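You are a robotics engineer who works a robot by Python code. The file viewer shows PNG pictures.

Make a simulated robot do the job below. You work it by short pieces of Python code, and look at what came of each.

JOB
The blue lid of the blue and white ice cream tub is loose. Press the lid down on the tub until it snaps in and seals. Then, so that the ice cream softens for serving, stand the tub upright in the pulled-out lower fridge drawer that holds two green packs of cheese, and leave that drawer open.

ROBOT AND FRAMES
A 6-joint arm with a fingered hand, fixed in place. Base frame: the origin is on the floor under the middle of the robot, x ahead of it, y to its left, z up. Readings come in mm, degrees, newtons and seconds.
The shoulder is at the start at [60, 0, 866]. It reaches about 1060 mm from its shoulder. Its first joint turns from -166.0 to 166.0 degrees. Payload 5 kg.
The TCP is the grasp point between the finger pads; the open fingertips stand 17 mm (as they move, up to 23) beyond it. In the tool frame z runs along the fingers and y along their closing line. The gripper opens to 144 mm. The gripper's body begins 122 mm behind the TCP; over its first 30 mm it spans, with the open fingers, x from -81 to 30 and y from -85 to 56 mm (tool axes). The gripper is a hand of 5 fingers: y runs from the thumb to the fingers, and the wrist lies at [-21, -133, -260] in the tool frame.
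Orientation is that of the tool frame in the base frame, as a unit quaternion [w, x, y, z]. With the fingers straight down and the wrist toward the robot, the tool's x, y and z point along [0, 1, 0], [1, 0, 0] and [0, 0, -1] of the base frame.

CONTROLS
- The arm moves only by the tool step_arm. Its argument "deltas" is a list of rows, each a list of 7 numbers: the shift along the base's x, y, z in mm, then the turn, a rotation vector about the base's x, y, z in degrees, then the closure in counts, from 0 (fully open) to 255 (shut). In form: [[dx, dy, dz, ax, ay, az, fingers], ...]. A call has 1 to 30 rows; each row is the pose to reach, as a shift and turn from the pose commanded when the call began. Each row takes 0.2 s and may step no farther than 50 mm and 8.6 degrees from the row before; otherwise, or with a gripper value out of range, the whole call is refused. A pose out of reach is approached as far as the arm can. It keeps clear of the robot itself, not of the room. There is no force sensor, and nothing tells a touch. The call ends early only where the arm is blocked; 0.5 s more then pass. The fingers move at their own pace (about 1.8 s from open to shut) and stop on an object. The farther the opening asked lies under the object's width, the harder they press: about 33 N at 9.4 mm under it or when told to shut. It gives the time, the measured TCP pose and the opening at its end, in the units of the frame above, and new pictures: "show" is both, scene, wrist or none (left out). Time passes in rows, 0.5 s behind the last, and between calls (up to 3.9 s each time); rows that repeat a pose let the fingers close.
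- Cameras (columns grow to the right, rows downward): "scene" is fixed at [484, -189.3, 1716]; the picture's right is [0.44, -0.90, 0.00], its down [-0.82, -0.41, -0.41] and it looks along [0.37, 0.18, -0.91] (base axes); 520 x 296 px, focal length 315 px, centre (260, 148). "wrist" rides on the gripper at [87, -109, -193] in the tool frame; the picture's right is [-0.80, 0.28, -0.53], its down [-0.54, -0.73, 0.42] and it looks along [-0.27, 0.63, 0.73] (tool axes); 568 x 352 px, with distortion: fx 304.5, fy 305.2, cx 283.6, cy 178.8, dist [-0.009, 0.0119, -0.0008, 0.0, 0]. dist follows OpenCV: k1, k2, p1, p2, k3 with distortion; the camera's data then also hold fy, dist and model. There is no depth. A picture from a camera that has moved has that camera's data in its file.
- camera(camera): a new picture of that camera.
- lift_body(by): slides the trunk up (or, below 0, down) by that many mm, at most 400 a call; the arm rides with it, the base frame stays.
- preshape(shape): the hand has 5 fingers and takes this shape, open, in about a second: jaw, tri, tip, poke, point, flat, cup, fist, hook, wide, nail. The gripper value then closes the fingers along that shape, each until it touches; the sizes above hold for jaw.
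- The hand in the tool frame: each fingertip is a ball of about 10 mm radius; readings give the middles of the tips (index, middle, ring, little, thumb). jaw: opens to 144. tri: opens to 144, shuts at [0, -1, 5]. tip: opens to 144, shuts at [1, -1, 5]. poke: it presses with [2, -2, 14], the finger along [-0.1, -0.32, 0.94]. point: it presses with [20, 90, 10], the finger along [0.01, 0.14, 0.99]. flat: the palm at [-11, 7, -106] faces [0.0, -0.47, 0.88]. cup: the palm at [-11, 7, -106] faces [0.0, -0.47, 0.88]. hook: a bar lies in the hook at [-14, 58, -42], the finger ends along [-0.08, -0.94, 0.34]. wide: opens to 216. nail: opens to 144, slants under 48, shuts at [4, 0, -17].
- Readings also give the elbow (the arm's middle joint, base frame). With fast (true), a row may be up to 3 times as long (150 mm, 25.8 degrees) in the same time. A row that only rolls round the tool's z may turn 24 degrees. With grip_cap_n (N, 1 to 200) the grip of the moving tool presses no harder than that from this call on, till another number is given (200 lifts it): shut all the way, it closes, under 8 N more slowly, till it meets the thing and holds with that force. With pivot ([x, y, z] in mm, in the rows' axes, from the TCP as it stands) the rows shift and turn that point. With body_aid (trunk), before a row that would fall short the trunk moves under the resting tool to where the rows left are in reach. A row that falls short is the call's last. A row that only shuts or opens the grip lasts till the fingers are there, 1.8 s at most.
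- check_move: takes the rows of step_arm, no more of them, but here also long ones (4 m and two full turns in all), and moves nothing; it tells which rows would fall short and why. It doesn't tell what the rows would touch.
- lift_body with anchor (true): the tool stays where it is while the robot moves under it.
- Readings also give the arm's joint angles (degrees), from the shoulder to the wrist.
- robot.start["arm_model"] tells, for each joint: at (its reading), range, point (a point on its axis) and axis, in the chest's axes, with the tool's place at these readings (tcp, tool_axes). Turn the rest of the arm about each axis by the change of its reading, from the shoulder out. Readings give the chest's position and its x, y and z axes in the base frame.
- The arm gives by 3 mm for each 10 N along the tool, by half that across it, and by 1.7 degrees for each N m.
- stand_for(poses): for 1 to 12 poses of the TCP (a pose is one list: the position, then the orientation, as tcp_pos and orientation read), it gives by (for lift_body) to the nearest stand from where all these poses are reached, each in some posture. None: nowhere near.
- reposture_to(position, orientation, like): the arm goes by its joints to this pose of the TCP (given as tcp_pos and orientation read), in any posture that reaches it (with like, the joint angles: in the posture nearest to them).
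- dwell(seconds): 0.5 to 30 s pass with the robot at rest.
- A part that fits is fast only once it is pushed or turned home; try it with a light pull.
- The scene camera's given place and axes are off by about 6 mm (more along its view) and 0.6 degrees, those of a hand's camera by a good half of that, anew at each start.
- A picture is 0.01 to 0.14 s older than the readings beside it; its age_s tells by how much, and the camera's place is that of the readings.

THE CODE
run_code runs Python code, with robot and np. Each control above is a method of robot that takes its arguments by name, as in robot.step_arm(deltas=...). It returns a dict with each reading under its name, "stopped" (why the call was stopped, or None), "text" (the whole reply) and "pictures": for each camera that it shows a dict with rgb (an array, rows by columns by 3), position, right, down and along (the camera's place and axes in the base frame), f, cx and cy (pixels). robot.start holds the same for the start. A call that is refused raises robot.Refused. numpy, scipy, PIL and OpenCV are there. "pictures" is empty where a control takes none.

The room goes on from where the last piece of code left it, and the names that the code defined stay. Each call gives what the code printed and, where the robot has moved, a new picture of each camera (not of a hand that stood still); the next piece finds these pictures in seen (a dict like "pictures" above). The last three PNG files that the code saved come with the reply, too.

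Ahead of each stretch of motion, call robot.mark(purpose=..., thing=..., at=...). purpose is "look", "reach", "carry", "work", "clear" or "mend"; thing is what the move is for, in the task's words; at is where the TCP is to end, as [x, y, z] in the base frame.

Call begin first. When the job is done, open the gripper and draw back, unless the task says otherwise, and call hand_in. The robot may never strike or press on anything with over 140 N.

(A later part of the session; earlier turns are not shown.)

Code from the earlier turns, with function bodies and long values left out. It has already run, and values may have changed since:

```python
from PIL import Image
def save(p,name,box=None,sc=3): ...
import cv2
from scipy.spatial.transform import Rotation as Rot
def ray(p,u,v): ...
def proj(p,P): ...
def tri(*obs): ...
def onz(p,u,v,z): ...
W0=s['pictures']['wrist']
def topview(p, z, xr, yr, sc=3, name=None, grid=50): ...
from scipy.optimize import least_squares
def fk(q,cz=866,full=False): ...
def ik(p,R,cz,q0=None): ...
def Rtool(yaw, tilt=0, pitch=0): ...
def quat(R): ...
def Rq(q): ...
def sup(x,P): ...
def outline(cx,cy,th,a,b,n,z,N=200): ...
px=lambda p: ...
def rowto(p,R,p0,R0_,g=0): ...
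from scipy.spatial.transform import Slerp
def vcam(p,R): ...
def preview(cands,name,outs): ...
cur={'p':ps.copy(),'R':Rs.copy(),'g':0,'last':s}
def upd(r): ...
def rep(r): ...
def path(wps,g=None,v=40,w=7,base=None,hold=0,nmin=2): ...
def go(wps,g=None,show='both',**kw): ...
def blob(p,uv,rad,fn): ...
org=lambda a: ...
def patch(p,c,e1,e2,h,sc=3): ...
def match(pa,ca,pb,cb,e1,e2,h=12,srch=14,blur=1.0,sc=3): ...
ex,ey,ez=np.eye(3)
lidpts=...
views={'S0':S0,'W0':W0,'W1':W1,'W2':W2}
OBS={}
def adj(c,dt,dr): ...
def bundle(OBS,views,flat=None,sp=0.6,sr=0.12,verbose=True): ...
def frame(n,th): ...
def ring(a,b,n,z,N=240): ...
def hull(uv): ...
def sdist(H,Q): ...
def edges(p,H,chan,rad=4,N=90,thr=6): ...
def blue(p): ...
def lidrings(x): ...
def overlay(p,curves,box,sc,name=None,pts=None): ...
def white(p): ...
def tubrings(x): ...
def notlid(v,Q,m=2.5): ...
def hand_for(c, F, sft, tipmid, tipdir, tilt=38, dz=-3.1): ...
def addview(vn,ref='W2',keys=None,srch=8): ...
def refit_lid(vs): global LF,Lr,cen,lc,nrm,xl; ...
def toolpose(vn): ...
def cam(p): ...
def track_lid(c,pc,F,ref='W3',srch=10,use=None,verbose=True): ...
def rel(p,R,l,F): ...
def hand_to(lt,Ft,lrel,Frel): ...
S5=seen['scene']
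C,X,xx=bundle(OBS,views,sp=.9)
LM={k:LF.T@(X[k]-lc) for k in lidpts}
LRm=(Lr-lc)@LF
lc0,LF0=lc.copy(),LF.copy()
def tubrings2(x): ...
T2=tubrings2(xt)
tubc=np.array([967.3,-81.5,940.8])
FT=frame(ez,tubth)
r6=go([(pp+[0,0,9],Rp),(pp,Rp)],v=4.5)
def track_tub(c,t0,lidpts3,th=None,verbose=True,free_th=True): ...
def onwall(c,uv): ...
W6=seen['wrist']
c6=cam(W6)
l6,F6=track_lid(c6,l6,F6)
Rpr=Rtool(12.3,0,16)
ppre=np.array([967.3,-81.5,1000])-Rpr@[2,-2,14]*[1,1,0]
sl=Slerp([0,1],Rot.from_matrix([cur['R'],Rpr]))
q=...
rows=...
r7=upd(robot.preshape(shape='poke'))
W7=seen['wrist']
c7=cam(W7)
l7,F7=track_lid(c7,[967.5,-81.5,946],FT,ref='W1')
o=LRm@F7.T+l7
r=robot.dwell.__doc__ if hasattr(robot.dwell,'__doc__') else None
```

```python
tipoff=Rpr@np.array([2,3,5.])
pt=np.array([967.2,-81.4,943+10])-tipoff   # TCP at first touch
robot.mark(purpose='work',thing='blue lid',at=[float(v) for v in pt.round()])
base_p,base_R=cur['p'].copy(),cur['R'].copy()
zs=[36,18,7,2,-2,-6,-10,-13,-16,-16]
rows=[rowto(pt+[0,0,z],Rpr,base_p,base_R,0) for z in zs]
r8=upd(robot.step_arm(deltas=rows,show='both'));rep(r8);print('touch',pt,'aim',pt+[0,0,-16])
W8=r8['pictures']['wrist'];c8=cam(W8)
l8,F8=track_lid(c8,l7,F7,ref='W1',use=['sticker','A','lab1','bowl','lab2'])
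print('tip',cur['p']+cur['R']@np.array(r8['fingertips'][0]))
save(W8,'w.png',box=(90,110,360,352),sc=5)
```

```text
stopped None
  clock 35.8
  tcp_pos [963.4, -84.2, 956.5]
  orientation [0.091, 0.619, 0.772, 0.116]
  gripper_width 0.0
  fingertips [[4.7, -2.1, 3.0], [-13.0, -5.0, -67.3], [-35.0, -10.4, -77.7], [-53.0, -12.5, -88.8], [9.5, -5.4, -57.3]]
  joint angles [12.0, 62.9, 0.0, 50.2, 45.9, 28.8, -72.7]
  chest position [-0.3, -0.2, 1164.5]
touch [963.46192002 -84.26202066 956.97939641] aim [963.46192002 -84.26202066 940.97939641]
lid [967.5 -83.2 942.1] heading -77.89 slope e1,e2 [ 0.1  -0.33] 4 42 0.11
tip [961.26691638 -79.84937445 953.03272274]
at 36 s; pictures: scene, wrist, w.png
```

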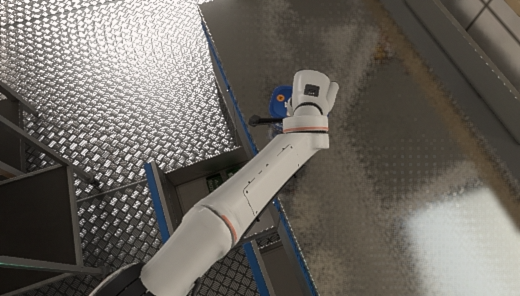

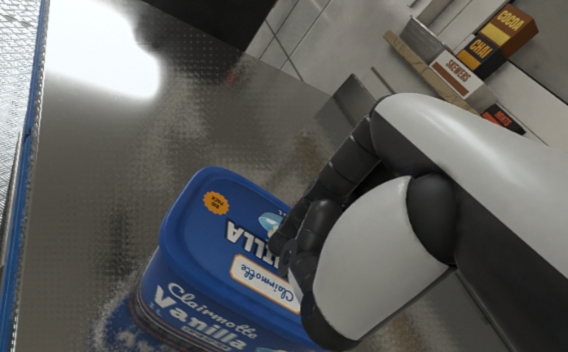

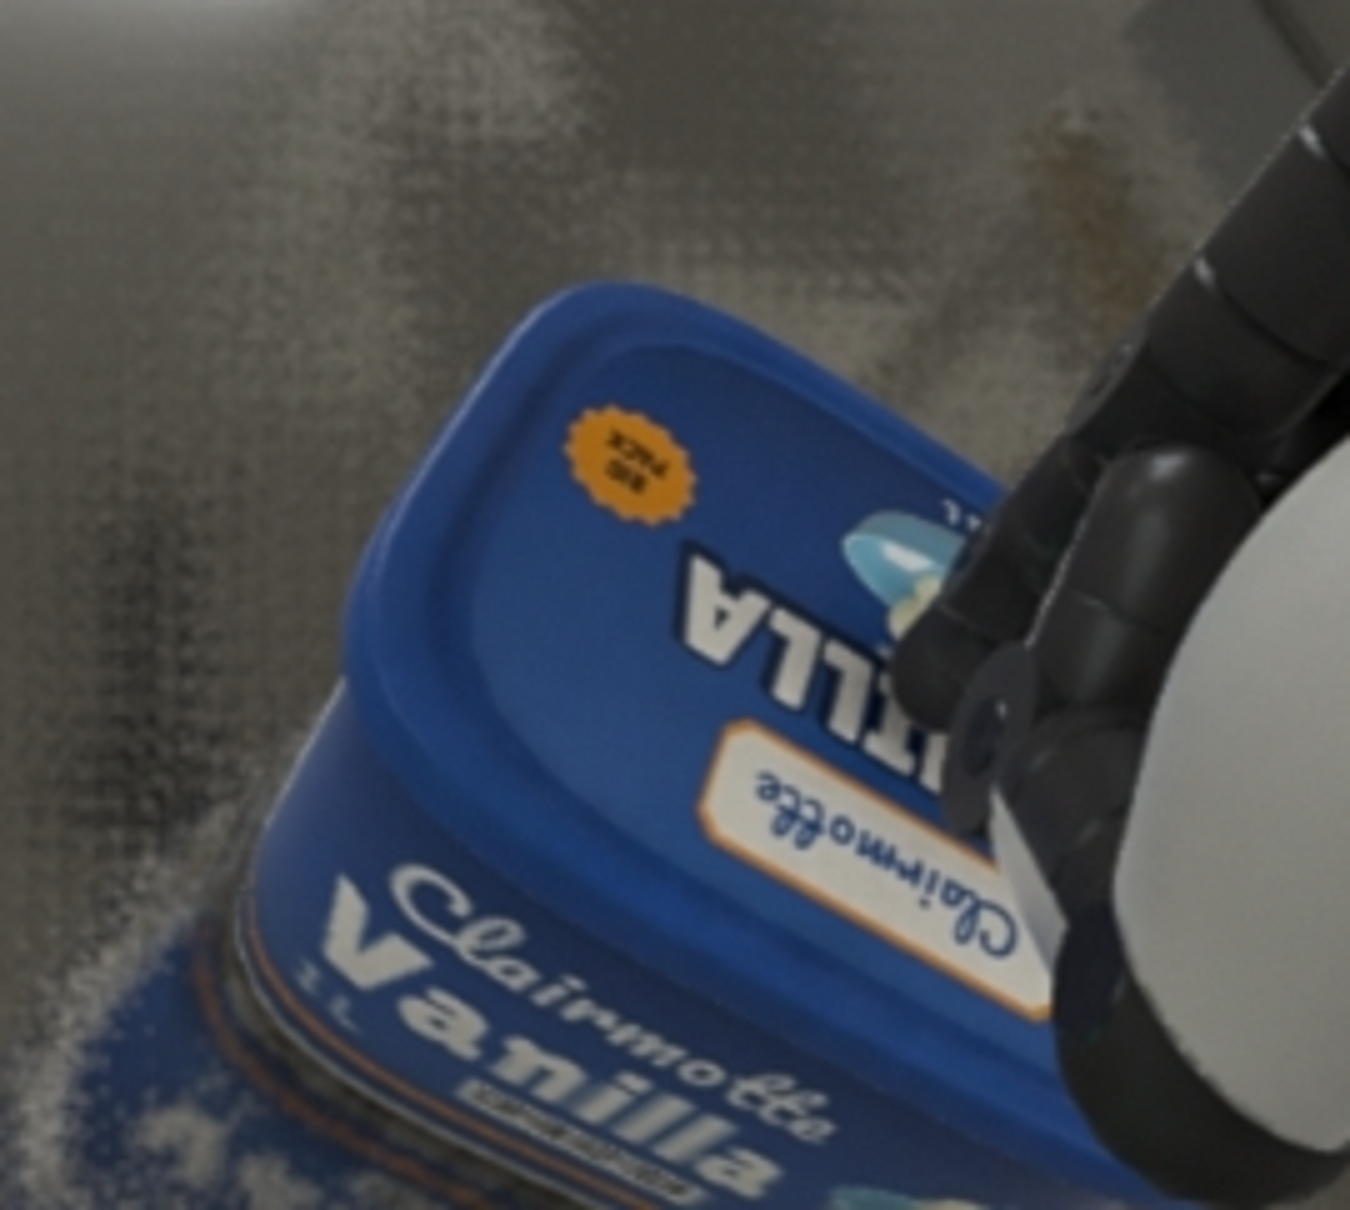

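```python
W8=seen['wrist'];c8=cam(W8)
TF=[('W3',*onwall(C['W3'],(110+u/4,v/4))) for u,v in((35,320),(55,450),(75,570),(100,690),(120,780),(135,310),(150,420),(165,520),(215,710),(-60,290),(20,680))]
print([(FT.T@(f[1]-tubc)).round(0) for f in TF])
for nm,c,l,F in(('W1',C['W1'],None,None),('W2',C['W2'],None,None),('W5',C['W5'],None,None),('W6',c6,l6,F6),('W7',c7,l7,F7),('W8',c8,l8,F8)):
    t,th=track_tub(c,tubc,None)
    if l is not None:
        l,F=track_lid(c,l,F,ref='W1' if nm!='W6' else 'W3',use=['sticker','A','lab1','bowl','lab2']);print(nm,'lid rel tub',(FT.T@(l-t)).round(1))
def side(c,t,name=None,sc=7):
    # unrolled view of the front wall plane through the lid's front skirt
    g1=np.arange(-90,60,1/sc);g2=np.arange(12,-70,-1/sc);A,B=np.meshgrid(g1,g2)
    Pw=t+np.stack([A.ravel(),np.full(A.size,-52.),B.ravel()],1)@FT.T;uv=proj(c,Pw)-.5
    return Image.fromarray(cv2.remap(np.asarray(c['rgb']).astype(np.uint8),uv[:,0].reshape(A.shape).astype(np.float32),uv[:,1].reshape(A.shape).astype(np.float32),cv2.INTER_CUBIC))
```

```text
[array([-58., -46., -52.]), array([-38., -50., -50.]), array([-21., -50., -52.]), array([ -2., -50., -53.]), array([ 12., -50., -54.]), array([-54., -50., -28.]), array([-38., -52., -28.]), array([-25., -53., -30.]), array([  3., -53., -29.]), array([ -27., -151.,   58.]), array([ -6., -48., -72.])]
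tub [967.2 -82.1 940.4] -77.91 8 0.05
tub [966.9 -81.7 940.9] -77.74 10 0.03
tub [969.4 -85.3 936.9] -77.3 6 0.17
tub [967.7 -85.2 940.7] -78.21 8 0.25
lid [967.9 -81.1 948.6] heading -77.72 slope e1,e2 [0.16 0.04] 5 102 0.09
W6 lid rel tub [-4.   1.1  7.9]
tub [966.4 -81.9 942.3] -77.74 5 0.18
lid [966.9 -81.2 942.8] heading -77.9 slope e1,e2 [-0.22 -0.12] 5 50 0.1
W7 lid rel tub [-0.6  0.7  0.5]
tub [967.3 -84.5 940.2] -78.09 10 0.23
lid [967.2 -83.2 942.3] heading -77.96 slope e1,e2 [ 0.16 -0.35] 4 43 0.11
W8 lid rel tub [-1.3  0.2  2.1]
at 36 s; pictures: none, as the robot has not moved
```

```python
def match2(ca,Pa,cb,Pb,e1,e2,f1=None,f2=None,h=8,sr=4):
    f1=e1 if f1 is None else f1;f2=e2 if f2 is None else f2
    A=cv2.GaussianBlur(patch(ca,Pa,e1,e2,h,sc=4),(0,0),2);B=cv2.GaussianBlur(patch(cb,Pb,f1,f2,h+sr,sc=4),(0,0),2)
    m=cv2.matchTemplate(B,A,cv2.TM_CCOEFF_NORMED);_,mx,_,(i,j)=cv2.minMaxLoc(m);di=dj=0
    if 0<i<m.shape[1]-1 and 0<j<m.shape[0]-1:
        di=.5*(m[j,i-1]-m[j,i+1])/(m[j,i-1]-2*m[j,i]+m[j,i+1]);dj=.5*(m[j-1,i]-m[j+1,i])/(m[j-1,i]-2*m[j,i]+m[j+1,i])
    else: mx=0
    return proj(cb,Pb+((i+di)/4-sr)*f1+((j+dj)/4-sr)*f2)[0],mx
taper=0.07
px3=[(110+u/4,v/4) for u,v in((35,320),(55,450),(75,570),(100,690),(120,780),(135,310),(150,420),(165,520),(215,710),(20,680))]+[(100,92),(102,112)]
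TF=[('W3',*onwall(C['W3'],uv)) for uv in px3]
views['W6']=W6;C['W6']=c6
OB2={k:dict(v) for k,v in OBS.items() if k in lidpts}
for i,(ref,P3,e1,e2) in enumerate(TF):
    OB2['f%d'%i]={'W3':proj(C['W3'],P3)[0]}
    for v in('W1','W2','W4','W5','W6'):
        uv,mx=match2(C['W3'],P3,C[v],P3,e1,e2,sr=5)
        if mx>.88: OB2['f%d'%i][v]=uv
    print(i,list(OB2['f%d'%i]),end=';')
C2,X2,xx2=bundle(OB2,views,sp=.9,verbose=False);print(xx2[:6].round(2))
TF=[('W3',X2['f%d'%i],f[2],f[3]) for i,f in enumerate(TF) if 'f%d'%i in X2]
print([(FT.T@(f[1]-tubc)).round(1) for f in TF])
print({k:(X2[k]-X[k]).round(1) for k in lidpts})
def lid_vs_tub(p,l0,t0=None,th0=None,use=('sticker','A','lab1','bowl','lab2','V','IL'),Ft=None):
    c=cam(p);t=tubc.copy() if t0 is None else np.array(t0,float);Ft=FT.copy() if Ft is None else Ft;dl=np.array([0,0,l0,0,0,0.])
    def poses(x,t,Ft):
        F2=Rot.from_rotvec(np.radians(x[3:6])).as_matrix()@Ft;t2=t+x[:3]
        return t2,F2,t2+F2@x[6:9],F2@Rot.from_rotvec(np.radians(x[9:12])).as_matrix()
    x=np.r_[np.zeros(6),dl]
    for it in range(4):
        t2,F2,l,Fl=poses(x,t,Ft);ot=[];ol=[]
        for ref,P3,e1,e2 in TF:
            m=FT.T@(P3-tubc);uv0=proj(c,t2+F2@m)[0]
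            if not(6<uv0[0]<562 and 6<uv0[1]<346):continue
            uv,mx=match2(C2[ref],P3,c,t2+F2@m,e1,e2,F2@FT.T@e1,F2@FT.T@e2,h=7,sr=7 if it==0 else 3)
            if mx>.85:ot.append((m,uv))
        for k in use:
            uv,mx=match2(C['W2'],X[k],c,l+Fl@LM[k],LF0[:,0],LF0[:,1],Fl[:,0],Fl[:,1],h=10,sr=7 if it==0 else 3)
            if mx>.9:ol.append((LM[k],uv))
        Ee=edges(c,hull(proj(c,LRm@Fl.T+l)),blue(c),rad=[6,4,2.5,2.5][it],thr=9,N=120)
        def res(x):
            t2,F2,l,Fl=poses(x,t,Ft)
            return np.concatenate([(proj(c,t2+F2@m)[0]-u)/.25 for m,u in ot]+[(proj(c,l+Fl@m)[0]-u)/.25 for m,u in ol]+[sdist(hull(proj(c,LRm@Fl.T+l)),Ee)/.5,x[:3]/10,x[3:6]/[.3,.3,2],x[6:8]/.5,x[9:12]/.4])
        rr=least_squares(res,x,loss='cauchy',f_scale=1.5);x=rr.x
    sd=np.sqrt(np.diag(np.linalg.inv(rr.jac.T@rr.jac)))
    print('tub',(t+x[:3]).round(1),x[3:6].round(2),'lid in tub',x[6:9].round(2),x[9:].round(2),'sd z',sd[8].round(2),len(ot),len(ol),len(Ee),np.median(abs(rr.fun)).round(2))
    return poses(x,t,Ft)
for p,l0 in((W6,6),(W7,2),(W8,2)): _=lid_vs_tub(p,l0)
```

```text
0 ['W3', 'W1', 'W2', 'W4', 'W5', 'W6'];1 ['W3', 'W1', 'W2', 'W4', 'W5', 'W6'];2 ['W3', 'W1', 'W2', 'W4', 'W5', 'W6'];3 ['W3', 'W1', 'W2', 'W4', 'W5', 'W6'];4 ['W3', 'W1', 'W2', 'W4', 'W5', 'W6'];5 ['W3', 'W1', 'W2', 'W4', 'W5', 'W6'];6 ['W3', 'W1', 'W2', 'W4', 'W5', 'W6'];7 ['W3', 'W1', 'W2', 'W4', 'W5', 'W6'];8 ['W3', 'W2', 'W4'];9 ['W3', 'W2', 'W4', 'W5', 'W6'];10 ['W3', 'W2', 'W4', 'W5', 'W6'];11 ['W3', 'W2', 'W4'];[-2.66 -0.1  -0.4   0.36 -0.25 -0.06]
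[array([-57.2, -47.2, -49.7]), array([-38. , -51.2, -48. ]), array([-20.6, -52. , -49.6]), array([ -2.4, -52.1, -50.4]), array([ 11.7, -51.9, -52.1]), array([-53.4, -50.1, -27.9]), array([-38.3, -52.5, -27.7]), array([-24.6, -53.2, -28.9]), array([  2.8, -53.8, -28. ]), array([ -5.8, -50.8, -68.7]), array([-54.1, -46.9, -67.7]), array([-42. , -48.9, -68.3])]
{'sticker': array([-0.2,  0. ,  0.3]), 'bowl': array([-0.4,  0.1,  0.4]), 'A': array([-0.3,  0.1,  0.4]), 'V': array([-0.5,  0.2,  0.4]), 'lab1': array([-0.4,  0.2,  0.5]), 'lab2': array([-0.4,  0.3,  0.4]), 'IL': array([-0.4,  0.2,  0.4])}
tub [967.5 -81.4 941.7] [0.   0.1  0.09] lid in tub [-0.3   0.34  7.  ] [ 0.09 -0.18 -0.16] sd z 0.39 10 7 100 0.2
tub [967.  -81.6 941.4] [ 0.06 -0.02 -0.06] lid in tub [-0.39  0.16  1.26] [-0.19  0.15 -0.15] sd z 1.0 6 7 50 0.21
tub [967.8 -83.6 940.1] [-0.05 -0.02 -0.07] lid in tub [-0.41 -0.67  2.39] [-0.38  0.02 -0.2 ] sd z 0.79 11 3 40 0.2
at 36 s; pictures: none, as the robot has not moved
```

```python
r9=upd(robot.step_arm(deltas=[[0,0,-4,0,0,0,0],[0,0,-7,0,0,0,0]],show='both'));rep(r9)
W9=r9['pictures']['wrist']
def diffcmp(pa,pb,t,l,Fl=FT,tb=None,lb=None):
    ca,cb=cam(pa),cam(pb);tb=t if tb is None else tb;lb=l if lb is None else lb;A=[];B=[]
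    for ref,P3,e1,e2 in TF:
        m=P3-tubc;uv0=proj(ca,t+m)[0]
        if not(8<uv0[0]<560 and 8<uv0[1]<344):continue
        uv,mx=match2(ca,t+m,cb,tb+m,e1,e2,h=7,sr=6)
        if mx>.93:A.append((tb+m,uv))
    for k in LM:
        uv,mx=match2(ca,l+Fl@LM[k],cb,lb+Fl@LM[k],Fl[:,0],Fl[:,1],h=10,sr=6)
        if mx>.95:B.append((lb+Fl@LM[k],uv))
    def res(x):
        Rr=Rot.from_rotvec(np.radians(x[3:6])).as_matrix();f=lambda P:tb+x[:3]+Rr@(P-tb)
        return np.concatenate([(proj(cb,f(P))[0]-u)/.12 for P,u in A]+[(proj(cb,f(P+x[6:9]))[0]-u)/.12 for P,u in B]+[x[:3]/3,x[3:6]/.2,x[6:8]/.3])
    rr=least_squares(res,np.zeros(9),loss='cauchy',f_scale=1.5);sd=np.sqrt(np.diag(np.linalg.inv(rr.jac.T@rr.jac)))
    print('common',rr.x[:6].round(2),'lid shift',rr.x[6:].round(2),'sd',sd[6:].round(2),len(A),len(B),np.median(abs(rr.fun)).round(2))
t8=np.array([967.8,-83.6,940.1])
diffcmp(W8,W9,t8,t8+[0,0,2])
save(W9,'w.png',box=(90,110,360,352),sc=5)
```

```text
stopped None
  clock 36.7
  tcp_pos [963.8, -84.1, 956.1]
  orientation [0.093, 0.619, 0.771, 0.119]
  gripper_width 0.0
  fingertips [[3.4, -1.2, 3.2], [-13.0, -5.0, -67.3], [-35.0, -10.4, -77.7], [-53.0, -12.5, -88.8], [9.5, -5.4, -57.3]]
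  joint angles [12.0, 63.2, 0.0, 50.0, 46.8, 28.7, -73.4]
  chest position [-0.3, -0.2, 1164.1]
common [ 0.83  1.    1.15  0.09  0.09 -0.19] lid shift [ 0.17  0.02 -0.33] sd [0.25 0.09 0.3 ] 12 7 0.35
at 37 s; pictures: scene, wrist, w.png
```

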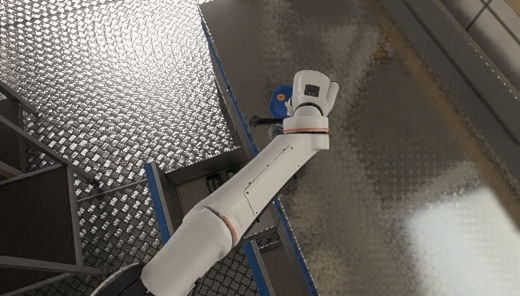

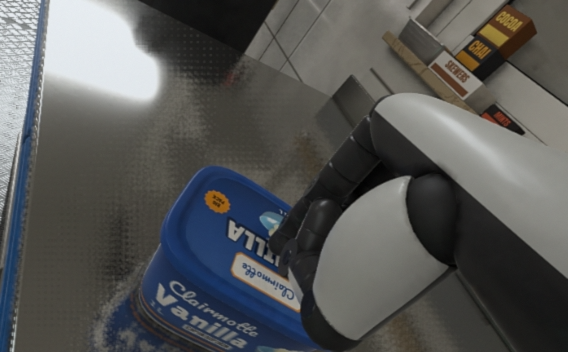

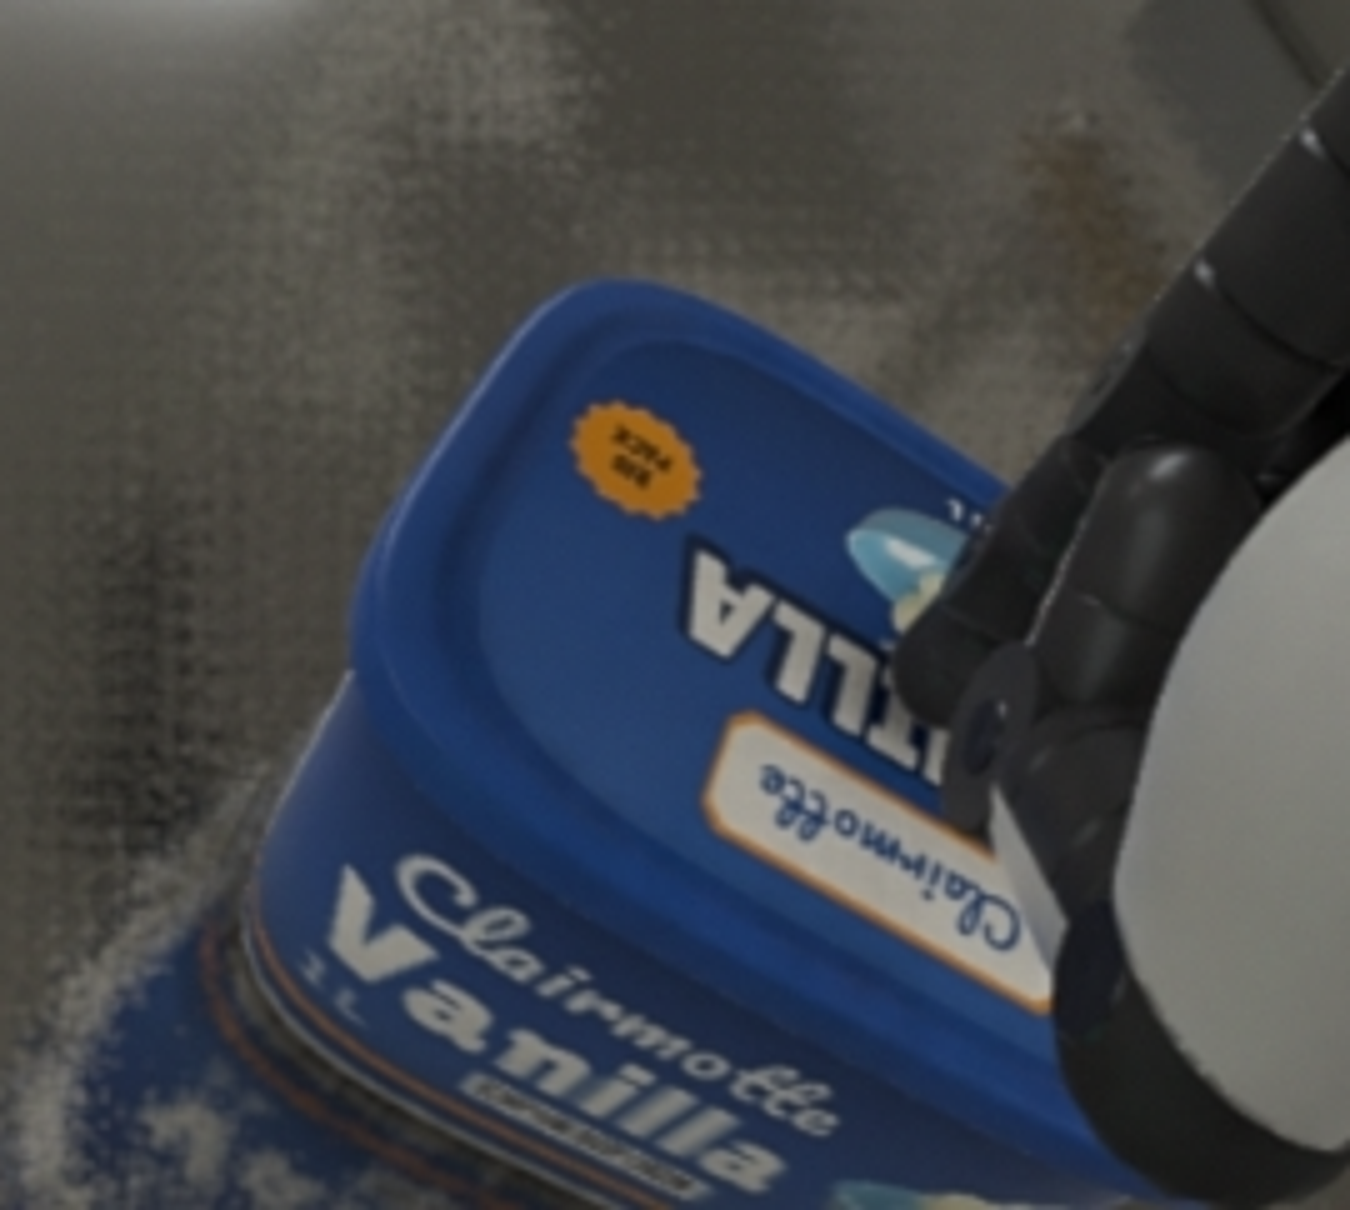

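```python
robot.mark(purpose='clear',thing='blue lid',at=[966,-84,1004])
rows=[[0,0,8,0,0,0,0],[0,0,24,0,0,0,0],[1,0,46,0,0,0,0],[2,0,63,0,0,0,0],[2.5,0,70,0,0,0,0]]
r10=upd(robot.step_arm(deltas=rows,show='wrist'));rep(r10)
robot.mark(purpose='reach',thing='ice cream tub',at=[967,-82,940])
r=upd(robot.preshape(shape='jaw'));rep(r)
```

```text
stopped None
  clock 38.4
  tcp_pos [966.4, -84.9, 1005.5]
  orientation [0.087, 0.619, 0.773, 0.11]
  gripper_width 0.0
  fingertips [[3.4, 1.4, 5.3], [-13.0, -5.0, -67.3], [-35.0, -10.4, -77.7], [-53.0, -12.5, -88.8], [9.5, -3.6, -57.9]]
  joint angles [11.8, 60.1, 0.0, 47.6, 34.8, 33.3, -63.2]
  chest position [2.5, -0.1, 1164.8]
  stopped None
  clock 39.3
  tcp_pos [966.9, -85.2, 1005.6]
  orientation [0.087, 0.619, 0.773, 0.11]
  gripper_width 133.9
  fingertips [[8.1, 79.4, 5.7], [-15.9, 72.2, 6.3], [-38.7, 71.2, 2.1], [-62.7, 63.7, -19.2], [1.3, -80.0, 3.7]]
  joint angles [11.8, 60.3, 0.0, 47.2, 34.7, 33.6, -63.2]
  chest position [2.5, -0.1, 1164.8]
at 39 s; pictures: scene, wrist
```

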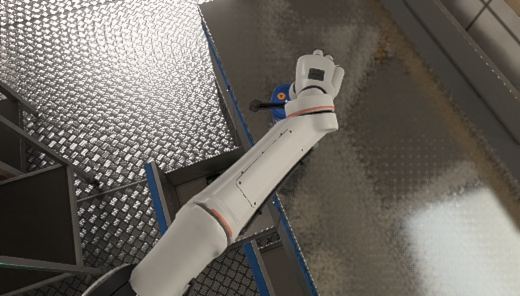

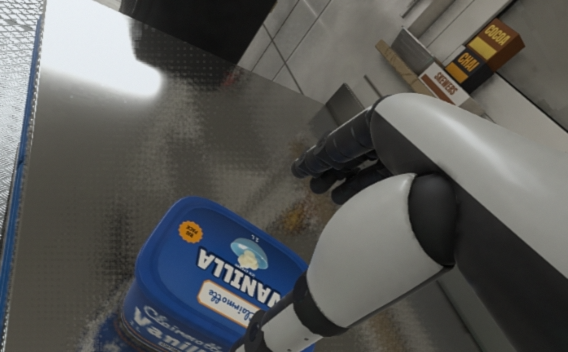

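```python
W10=seen['wrist'];t7=np.array([967,-81.6,941.4])
diffcmp(W7,W10,t7,t7+[0,0,1.3]);_=lid_vs_tub(W10,1.5)
save(S5,'s.png',box=(130,130,330,296),sc=7);save(W0,'w.png',box=(0,130,280,352),sc=5.5)
```

```text
Traceback (most recent call last):
  File "code35", line 3, in <module>
    diffcmp(W7,W10,t7,t7+[0,0,1.3]);_=lid_vs_tub(W10,1.5)
    ~~~~~~~^^^^^^^^^^^^^^^^^^^^^^^^
  File "code33", line 17, in diffcmp
    rr=least_squares(res,np.zeros(9),loss='cauchy',f_scale=1.5);sd=np.sqrt(np.diag(np.linalg.inv(rr.jac.T@rr.jac)))
                                                                                   ~~~~~~~~~~~~~^^^^^^^^^^^^^^^^^
numpy.linalg.LinAlgError: Singular matrix
at 39 s; pictures: none, as the robot has not moved
```

```python
print(W7['position'],W10['position'],W7['along'],W10['along'])
c10=cam(W10)
l10,F10=track_lid(c10,l7,F7,ref='W1',use=['sticker','A','lab1','bowl','IL'])
_=lid_vs_tub(W10,1.5)
a=overlay(c7,[],(90,170,360,352),3.5);b=overlay(c10,[],(90,170,360,352),3.5)
im=Image.new('RGB',(a.width*2,a.height));im.paste(a,(0,0));im.paste(b,(a.width,0));im.save('t.png')
for k in LM: print(k,match2(c7,l7+F7@LM[k],c10,l7+F7@LM[k],F7[:,0],F7[:,1],h=10,sr=8),proj(c10,l7+F7@LM[k]))
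```

```text
[ 791.6  -31.3 1158.5] [ 793.1  -34.5 1160.6] [ 0.8438 -0.0865 -0.5296] [ 0.8435 -0.0855 -0.5304]
lid [972.8 -82.7 943.6] heading -78.8 slope e1,e2 [-0.07 -0.1 ] 5 58 0.09
tub [972.6 -83.5 942.3] [ 0.05 -0.01 -0.84] lid in tub [-0.73  0.11  1.66] [-0.29  0.18 -0.11] sd z 0.96 7 5 58 0.21
sticker (array([190.39626134, 231.65140392]), 0.9923152923583984) [[184.35073132 235.62035852]]
bowl (array([249.82964451, 254.08017187]), 0.9982267618179321) [[245.44989615 257.40003875]]
A (array([208.44993728, 258.50802231]), 0.9972783923149109) [[203.01234292 262.96273298]]
V (array([273.32827872, 299.06349386]), 0.7769927382469177) [[269.53329298 303.33906741]]
lab1 (array([211.36451096, 295.69040455]), 0.9899070262908936) [[205.97805704 301.20149222]]
lab2 (array([242.48020405, 312.77184857]), 0) [[248.97815602 323.75279706]]
IL (array([240.89059779, 278.92102159]), 0.9931313991546631) [[236.31229367 283.23633256]]
at 39 s; pictures: t.png
```

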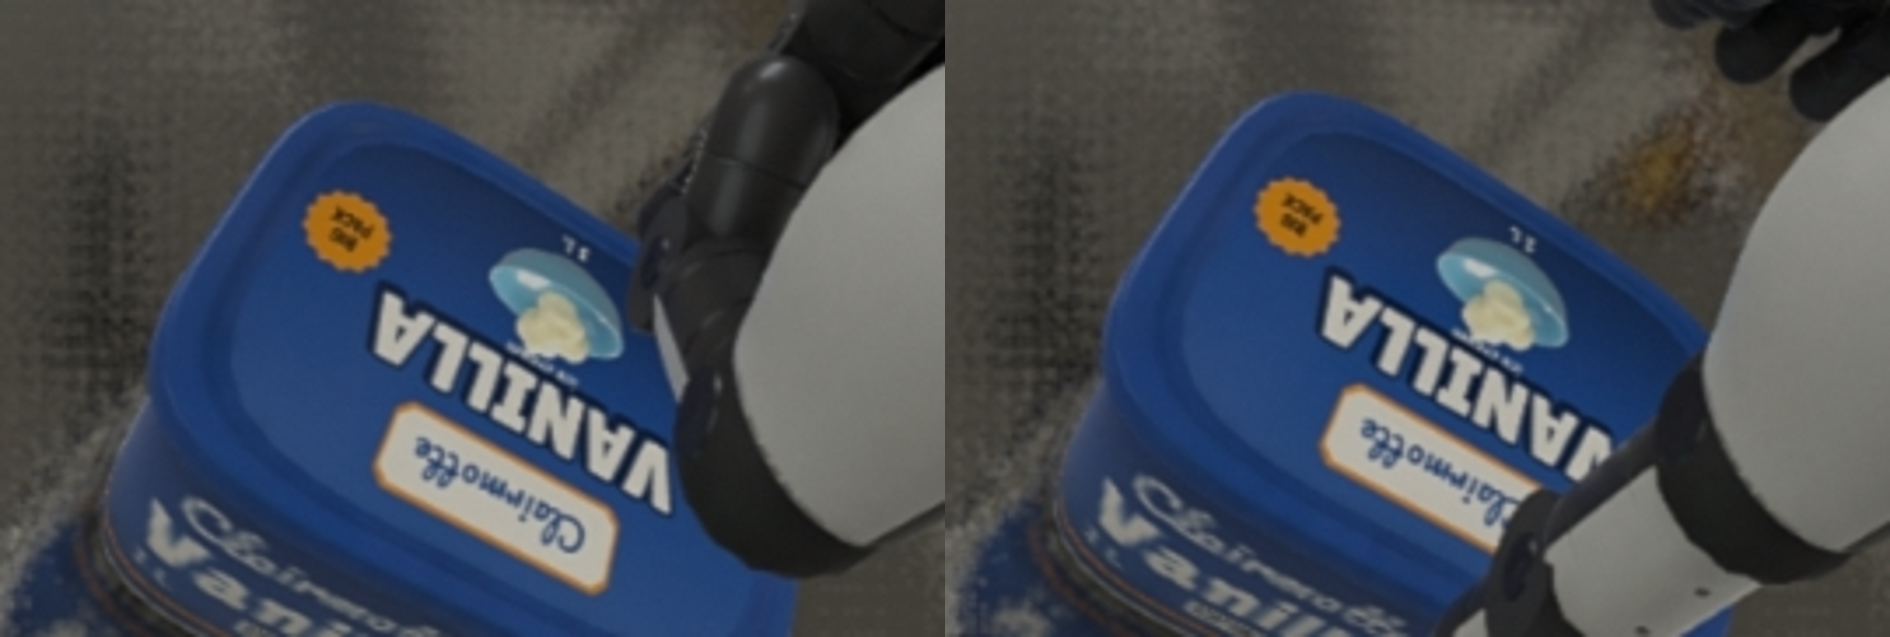

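```python
t10=np.array([972.6,-83.0,941.9])
diffcmp(W7,W10,t7,t7+[0,0,1.3],tb=t10,lb=t10+[0,0,1.3])
print('right after the press:');_=track_lid(cam(r10['pictures']['wrist']),l10,F10,ref='W1')
save(S5,'s.png',box=(130,130,330,296),sc=7);save(W0,'w.png',box=(0,130,280,352),sc=5.5)
```

```text
common [ 0.08 -0.4   0.29 -0.11  0.02 -0.74] lid shift [0.02 0.32 0.22] sd [0.27 0.12 0.5 ] 7 5 0.26
right after the press:
lid [974.9 -81.5 943.1] heading -78.68 slope e1,e2 [-0.13 -0.11] 7 48 0.11
at 39 s; pictures: s.png, w.png
```

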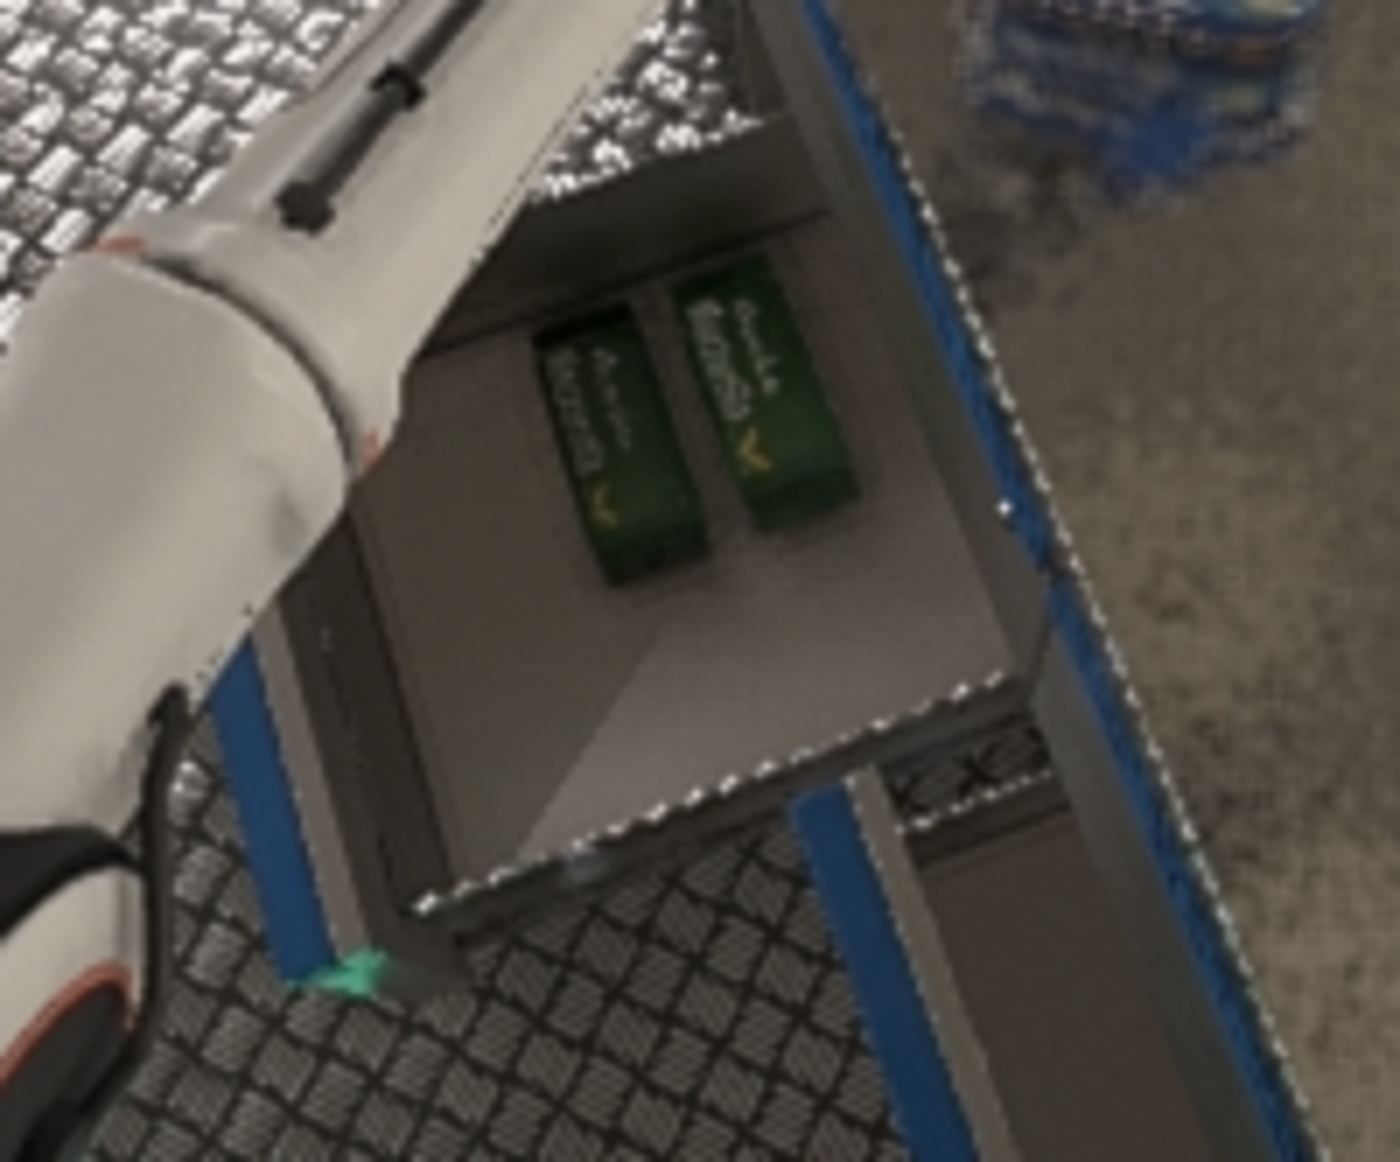

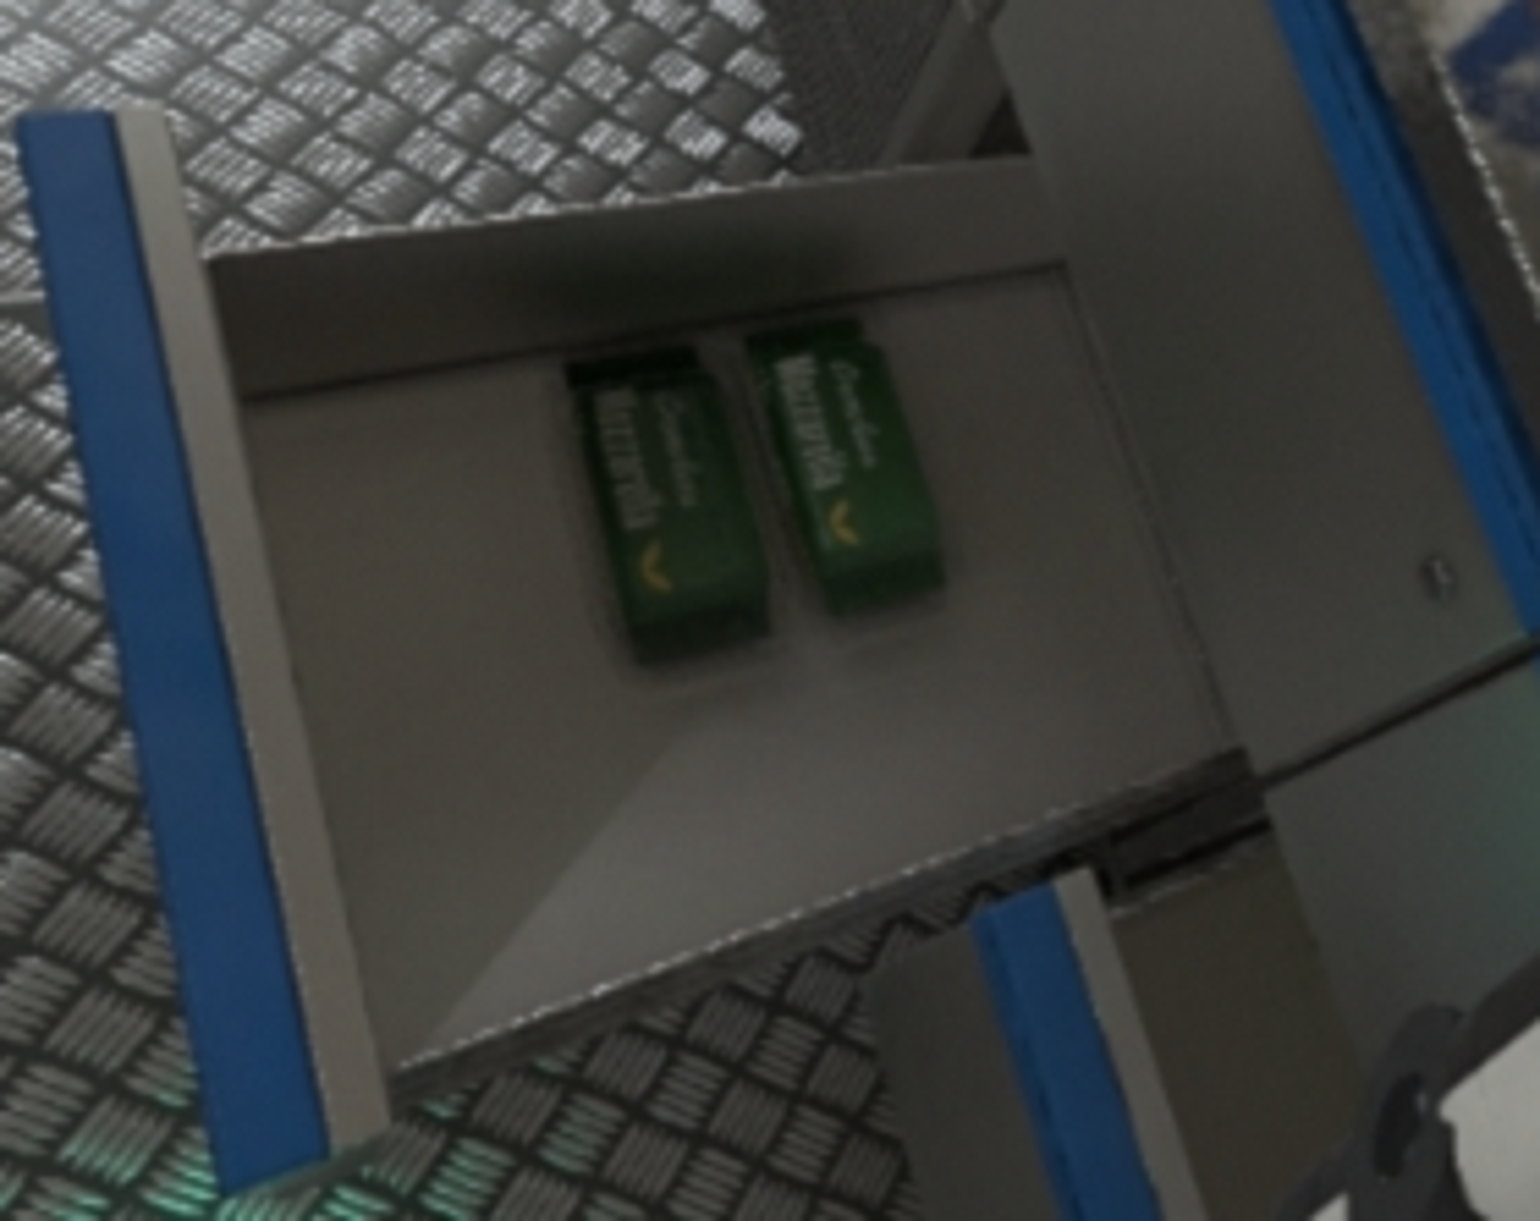

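```python
cS,cW=C['S0'],C['W0']
fs=lambda u,v:(130+u/7,130+v/7);fw=lambda u,v:(u/5.5,130+v/5.5)
PD={'ch1 logo':((603,505),(655,568)),'ch2 logo':((752,452),(843,522)),'ch1 corner':((612,588),(638,665)),'ch2 corner':((858,495),(945,582)),
'ch1 far corner':((532,328),(566,362)),'ch2 far corner':((765,252),(860,318)),
'front near inner':((370,955),(390,1125)),'handle near outer':((283,985),(222,1198)),'handle far outer':((100,235),(17,115)),'front far inner':((170,210),(162,100)),
'dr2 handle corner':((790,800),(972,912)),'dr2 front inner':((872,765),(1090,868)),'upper seam':((1050,570),(1535,640))}
D={}
for k,(a,b) in PD.items():
    D[k],e=tri((cS,*fs(*a)),(cW,*fw(*b)));print(k,D[k],e)
def line3(a,b):
    ns=[]
    for c,f,pts in((cS,fs,a),(cW,fw,b)):
        o1,d1=ray(c,*f(*pts[0]));_,d2=ray(c,*f(*pts[1]));n=np.cross(d1,d2);ns.append((n/np.linalg.norm(n),o1))
    out=[]
    for pt_ in a:
        o1,d1=ray(cS,*fs(*pt_));n,o2=ns[1];out.append((o1+d1*((o2-o1)@n)/(d1@n)).round())
    return out,np.degrees(np.arccos(abs(ns[0][0]@ns[1][0]))).round(1)
print('near wall top',line3([(425,905),(1000,680)],[(400,1065),(1240,745)]))
print('far wall top',line3([(245,303),(760,122)],[(205,260),(1020,157)]))
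print('far floor',line3([(420,358),(830,210)],[(245,400),(1065,263)]))
print('counter edge',line3([(835,20),(1300,1130)],[(1440,70),(1540,265)]))
```

```text
ch1 logo [732.6 164.5 235.5] [np.float64(0.8), np.float64(0.8)]
ch2 logo [810.5  90.5 237.4] [np.float64(1.3), np.float64(1.3)]
ch1 corner [692.6 141.7 188. ] [np.float64(1.4), np.float64(1.4)]
ch2 corner [823.1  15.5 202.3] [np.float64(0.6), np.float64(0.6)]
ch1 far corner [829.4 283.4 198.2] [np.float64(0.0), np.float64(0.0)]
ch2 far corner [954.6 158.1 203.6] [np.float64(0.2), np.float64(0.2)]
front near inner [428.8 103.1 459.3] [np.float64(3.3), np.float64(3.3)]
handle near outer [392.7 138.1 449.9] [np.float64(0.8), np.float64(0.8)]
handle far outer [706.8 473.7 452.2] [np.float64(0.8), np.float64(0.8)]
front far inner [735.3 433.4 474.3] [np.float64(0.8), np.float64(0.8)]
dr2 handle corner [597.5 -61.  437.5] [np.float64(0.4), np.float64(0.4)]
dr2 front inner [630.8 -96.2 472. ] [np.float64(0.2), np.float64(0.2)]
upper seam [ 703.4 -151.4  762.8] [np.float64(1.2), np.float64(1.2)]
near wall top ([array([458., 119., 321.]), array([ 726., -134.,  342.])], np.float64(4.9))
far wall top ([array([723., 403., 373.]), array([975., 160., 393.])], np.float64(1.5))
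far floor ([array([721., 246., 477.]), array([951.,  97., 360.])], np.float64(0.5))
counter edge ([array([863.,  32., 853.]), array([ 537., -311.,  906.])], np.float64(33.2))
at 39 s; pictures: none, as the robot has not moved
```

```python
tubc2=np.array([973.3,-82.4,941.0]);tubth2=np.radians(-78.75);FT2=frame(ez,tubth2)
Rb=Rtool(np.degrees(tubth2)+90,16,4.5)
th_,ix_=np.array([0.3,-68,5.]),np.array([9,68,6.5])
mid=Rb@((th_+ix_)/2)
ptest=tubc2+[0,0,1.5-4.0]-mid+FT2@[-3,0,0]
for nm,t in (('thumb',th_),('index',ix_),('middle',[-16,68,7]),('ring',[-39,68,1])): print(nm,(FT2.T@(ptest+Rb@np.array(t)-tubc2)).round(1))
print(ptest,np.linalg.norm(ptest+Rb@[-21,-133,-260]-[62,0,1164]))
wps=[(ptest+[-1,0,30],Rb),(ptest,Rb)]
cur['g']=0
rows=path(wps,v=14,w=5);print(robot.check_move(deltas=rows)['text'])
r11=go(wps,v=14,w=5)
c11=cam(r11['pictures']['wrist'])
l11,F11=track_lid(c11,tubc2+[0,0,1.5],FT2,ref='W2')
for t in r11['fingertips']: print((F11.T@(cur['p']+cur['R']@t-l11)).round(1))
```

```text
thumb [  2.4 -67.8  -5.7]
index [-8.4 67.8  0.7]
middle [15.7 67.9  7.1]
ring [36.2 67.4 19.2]
[972.83603716 -82.3799676  945.29192977] 754.589640506391
every row is in reach
fingertips at the last pose, as now bent (base frame): [[1048.0, -59.0, 941.0], [1052.0, -82.0, 947.0], [1055.0, -102.0, 958.0], [1051.0, -119.0, 987.0], [892.0, -98.0, 933.0]]
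9 rows
  stopped None
  clock 41.7
  tcp_pos [970.9, -81.5, 942.2]
  orientation [0.131, 0.625, 0.767, -0.062]
  gripper_width 138.2
  fingertips [[7.9, 78.7, 5.4], [-15.4, 82.2, 5.3], [-39.5, 82.7, -0.5], [-61.1, 80.0, -26.7], [1.1, -83.2, 3.2]]
  joint angles [4.8, 69.5, 0.0, 34.6, -11.9, 37.2, -30.0]
  chest position [2.6, 0.2, 1164.8]
lid [972.5 -82.2 941.8] heading -78.58 slope e1,e2 [-0.23 -0.33] 5 53 0.01
[-8.2 77.5 -1.2]
[14.1 80.8  5.8]
[35.6 80.7 18.2]
[49.  75.9 49.1]
[  0.  -84.1  -9.2]
at 42 s; pictures: scene, wrist
```

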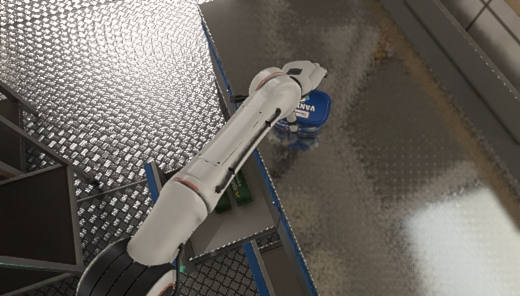

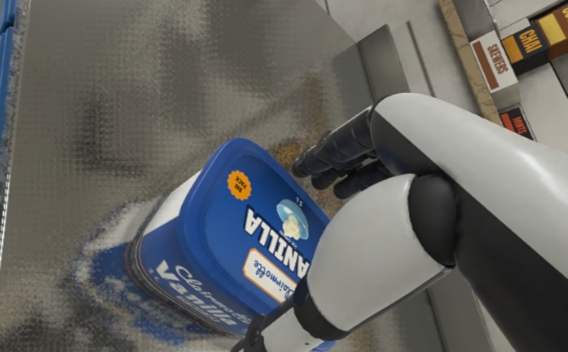

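```python
robot.mark(purpose='work',thing='blue lid',at=[972,-82,951])
W11=seen['wrist']
rows=[[0,0,0,0,0,0,62],[0,0,3,0,0,0,62],[0,0,7,0,0,0,62],[0,0,11,0,0,0,62]]
r12=upd(robot.step_arm(deltas=rows,grip_cap_n=12,show='both'));cur['g']=62;rep(r12)
W12=r12['pictures']['wrist']
for p in (W11,W12):
    l,F=track_lid(cam(p),tubc2+[0,0,1.5+(7 if p is W12 else 0)],FT2,ref='W2')
    _=lid_vs_tub(p,1.5,t0=l-[0,0,1.5],Ft=F)
a=overlay(cam(W11),[],(60,120,360,352),3.2);b=overlay(cam(W12),[],(60,120,360,352),3.2)
im=Image.new('RGB',(a.width*2,a.height));im.paste(a,(0,0));im.paste(b,(a.width,0));im.save('t.png')
```

```text
stopped None
  clock 43.9
  tcp_pos [972.5, -83.3, 953.5]
  orientation [0.131, 0.625, 0.767, -0.062]
  gripper_width 113.9
  fingertips [[9.1, 67.6, 4.5], [-15.7, 67.6, 4.8], [-39.5, 63.9, -1.0], [-60.1, 64.7, -20.3], [-0.3, -67.4, 4.1]]
  joint angles [4.8, 69.2, 0.0, 33.6, -12.3, 38.8, -30.4]
  chest position [2.9, 0.6, 1164.5]
lid [972.5 -82.2 941.8] heading -78.57 slope e1,e2 [-0.24 -0.3 ] 5 54 0.09
tub [972.4 -82.7 940.1] [-0.08 -0.18  0.26] lid in tub [-0.4   0.25  1.6 ] [-0.14  0.09 -0.28] sd z 0.62 10 5 54 0.2
lid [975.1 -80.3 952.2] heading -78.08 slope e1,e2 [-4.49 -0.75] 6 49 0.02
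tub [974.8 -80.6 950.4] [-0.05 -0.11  0.31] lid in tub [-0.47  0.27  1.77] [-0.08  0.13 -0.24] sd z 0.6 10 5 49 0.2
at 44 s; pictures: scene, wrist, t.png
```

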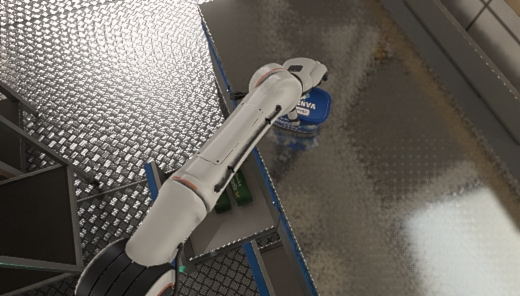

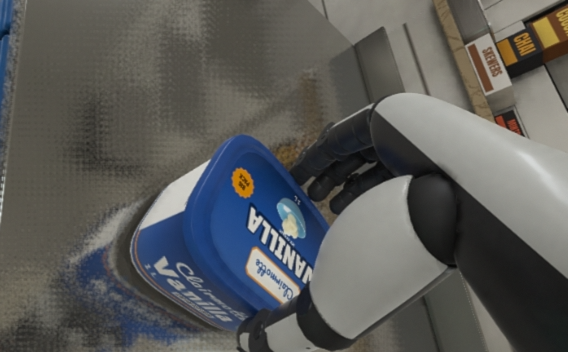

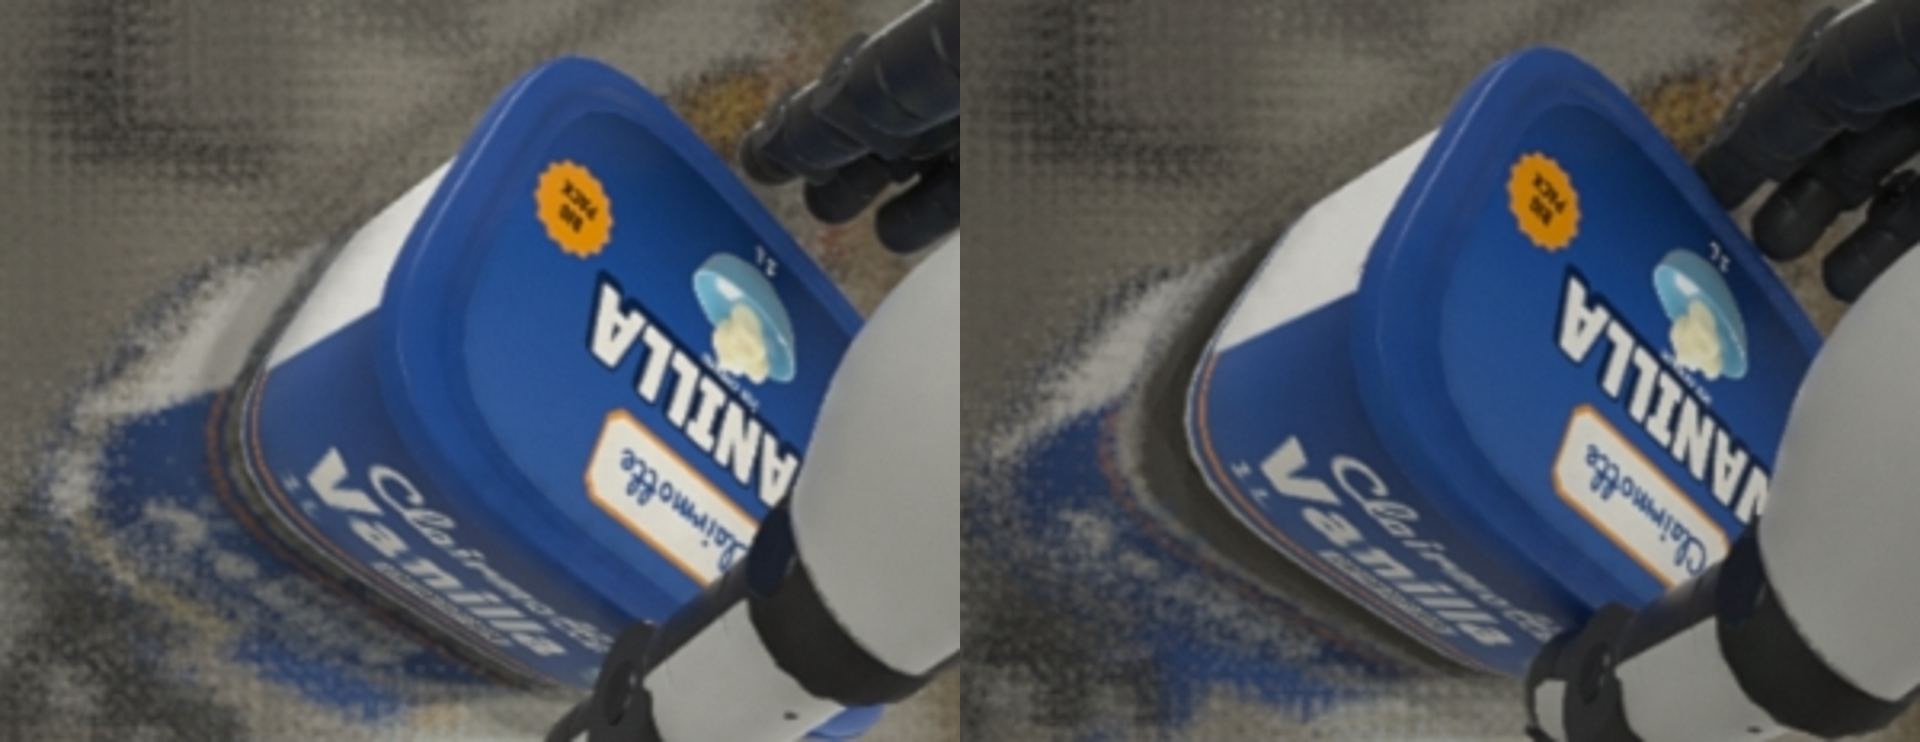

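```python
robot.mark(purpose='reach',thing='ice cream tub',at=[973,-87,915])
e1=FT2[:,0]
def R_(d,g): return [*map(float,d),0,0,0,g]
rows=[R_([0,0,-5],62),R_([0,0,-10],62),R_([0,0,-12],62),R_([0,0,-12],10),R_(e1*2+[0,0,-22],10),R_(e1*4+[0,0,-34],10),R_(e1*4+[0,0,-39],10),R_(e1*4+[0,0,-39],10),R_(e1*4+[0,0,-39],100)]
r13=upd(robot.step_arm(deltas=rows,grip_cap_n=26,show='both'));cur['g']=100;rep(r13)
W13=r13['pictures']['wrist'];c13=cam(W13)
l13,F13=track_lid(c13,[974.5,-81,942.3],FT2,ref='W3')
for t in r13['fingertips']: print((F13.T@(cur['p']+cur['R']@t-l13)).round(1))
save(W13,'w.png',box=(60,60,400,352),sc=4)
```

```text
stopped None
  clock 52.1
  tcp_pos [973.5, -88.5, 915.7]
  orientation [0.131, 0.626, 0.766, -0.059]
  gripper_width 106.5
  fingertips [[7.7, 73.5, 5.6], [-15.6, 63.1, 4.7], [-38.3, 66.3, 0.1], [-60.3, 64.3, -18.9], [0.6, -61.0, 4.3]]
  joint angles [5.2, 72.2, 0.0, 33.4, -10.9, 35.3, -30.1]
  chest position [2.1, -0.8, 1165.0]
lid [975.3 -80.  940.9] heading -78.59 slope e1,e2 [-0.23 -0.27] 5 46 0.05
[  1.4  70.4 -27. ]
[ 23.6  59.7 -20.4]
[44.1 62.3 -9.4]
[59.9 58.6 14.7]
[  9.4 -63.8 -34.3]
at 52 s; pictures: scene, wrist, w.png
```

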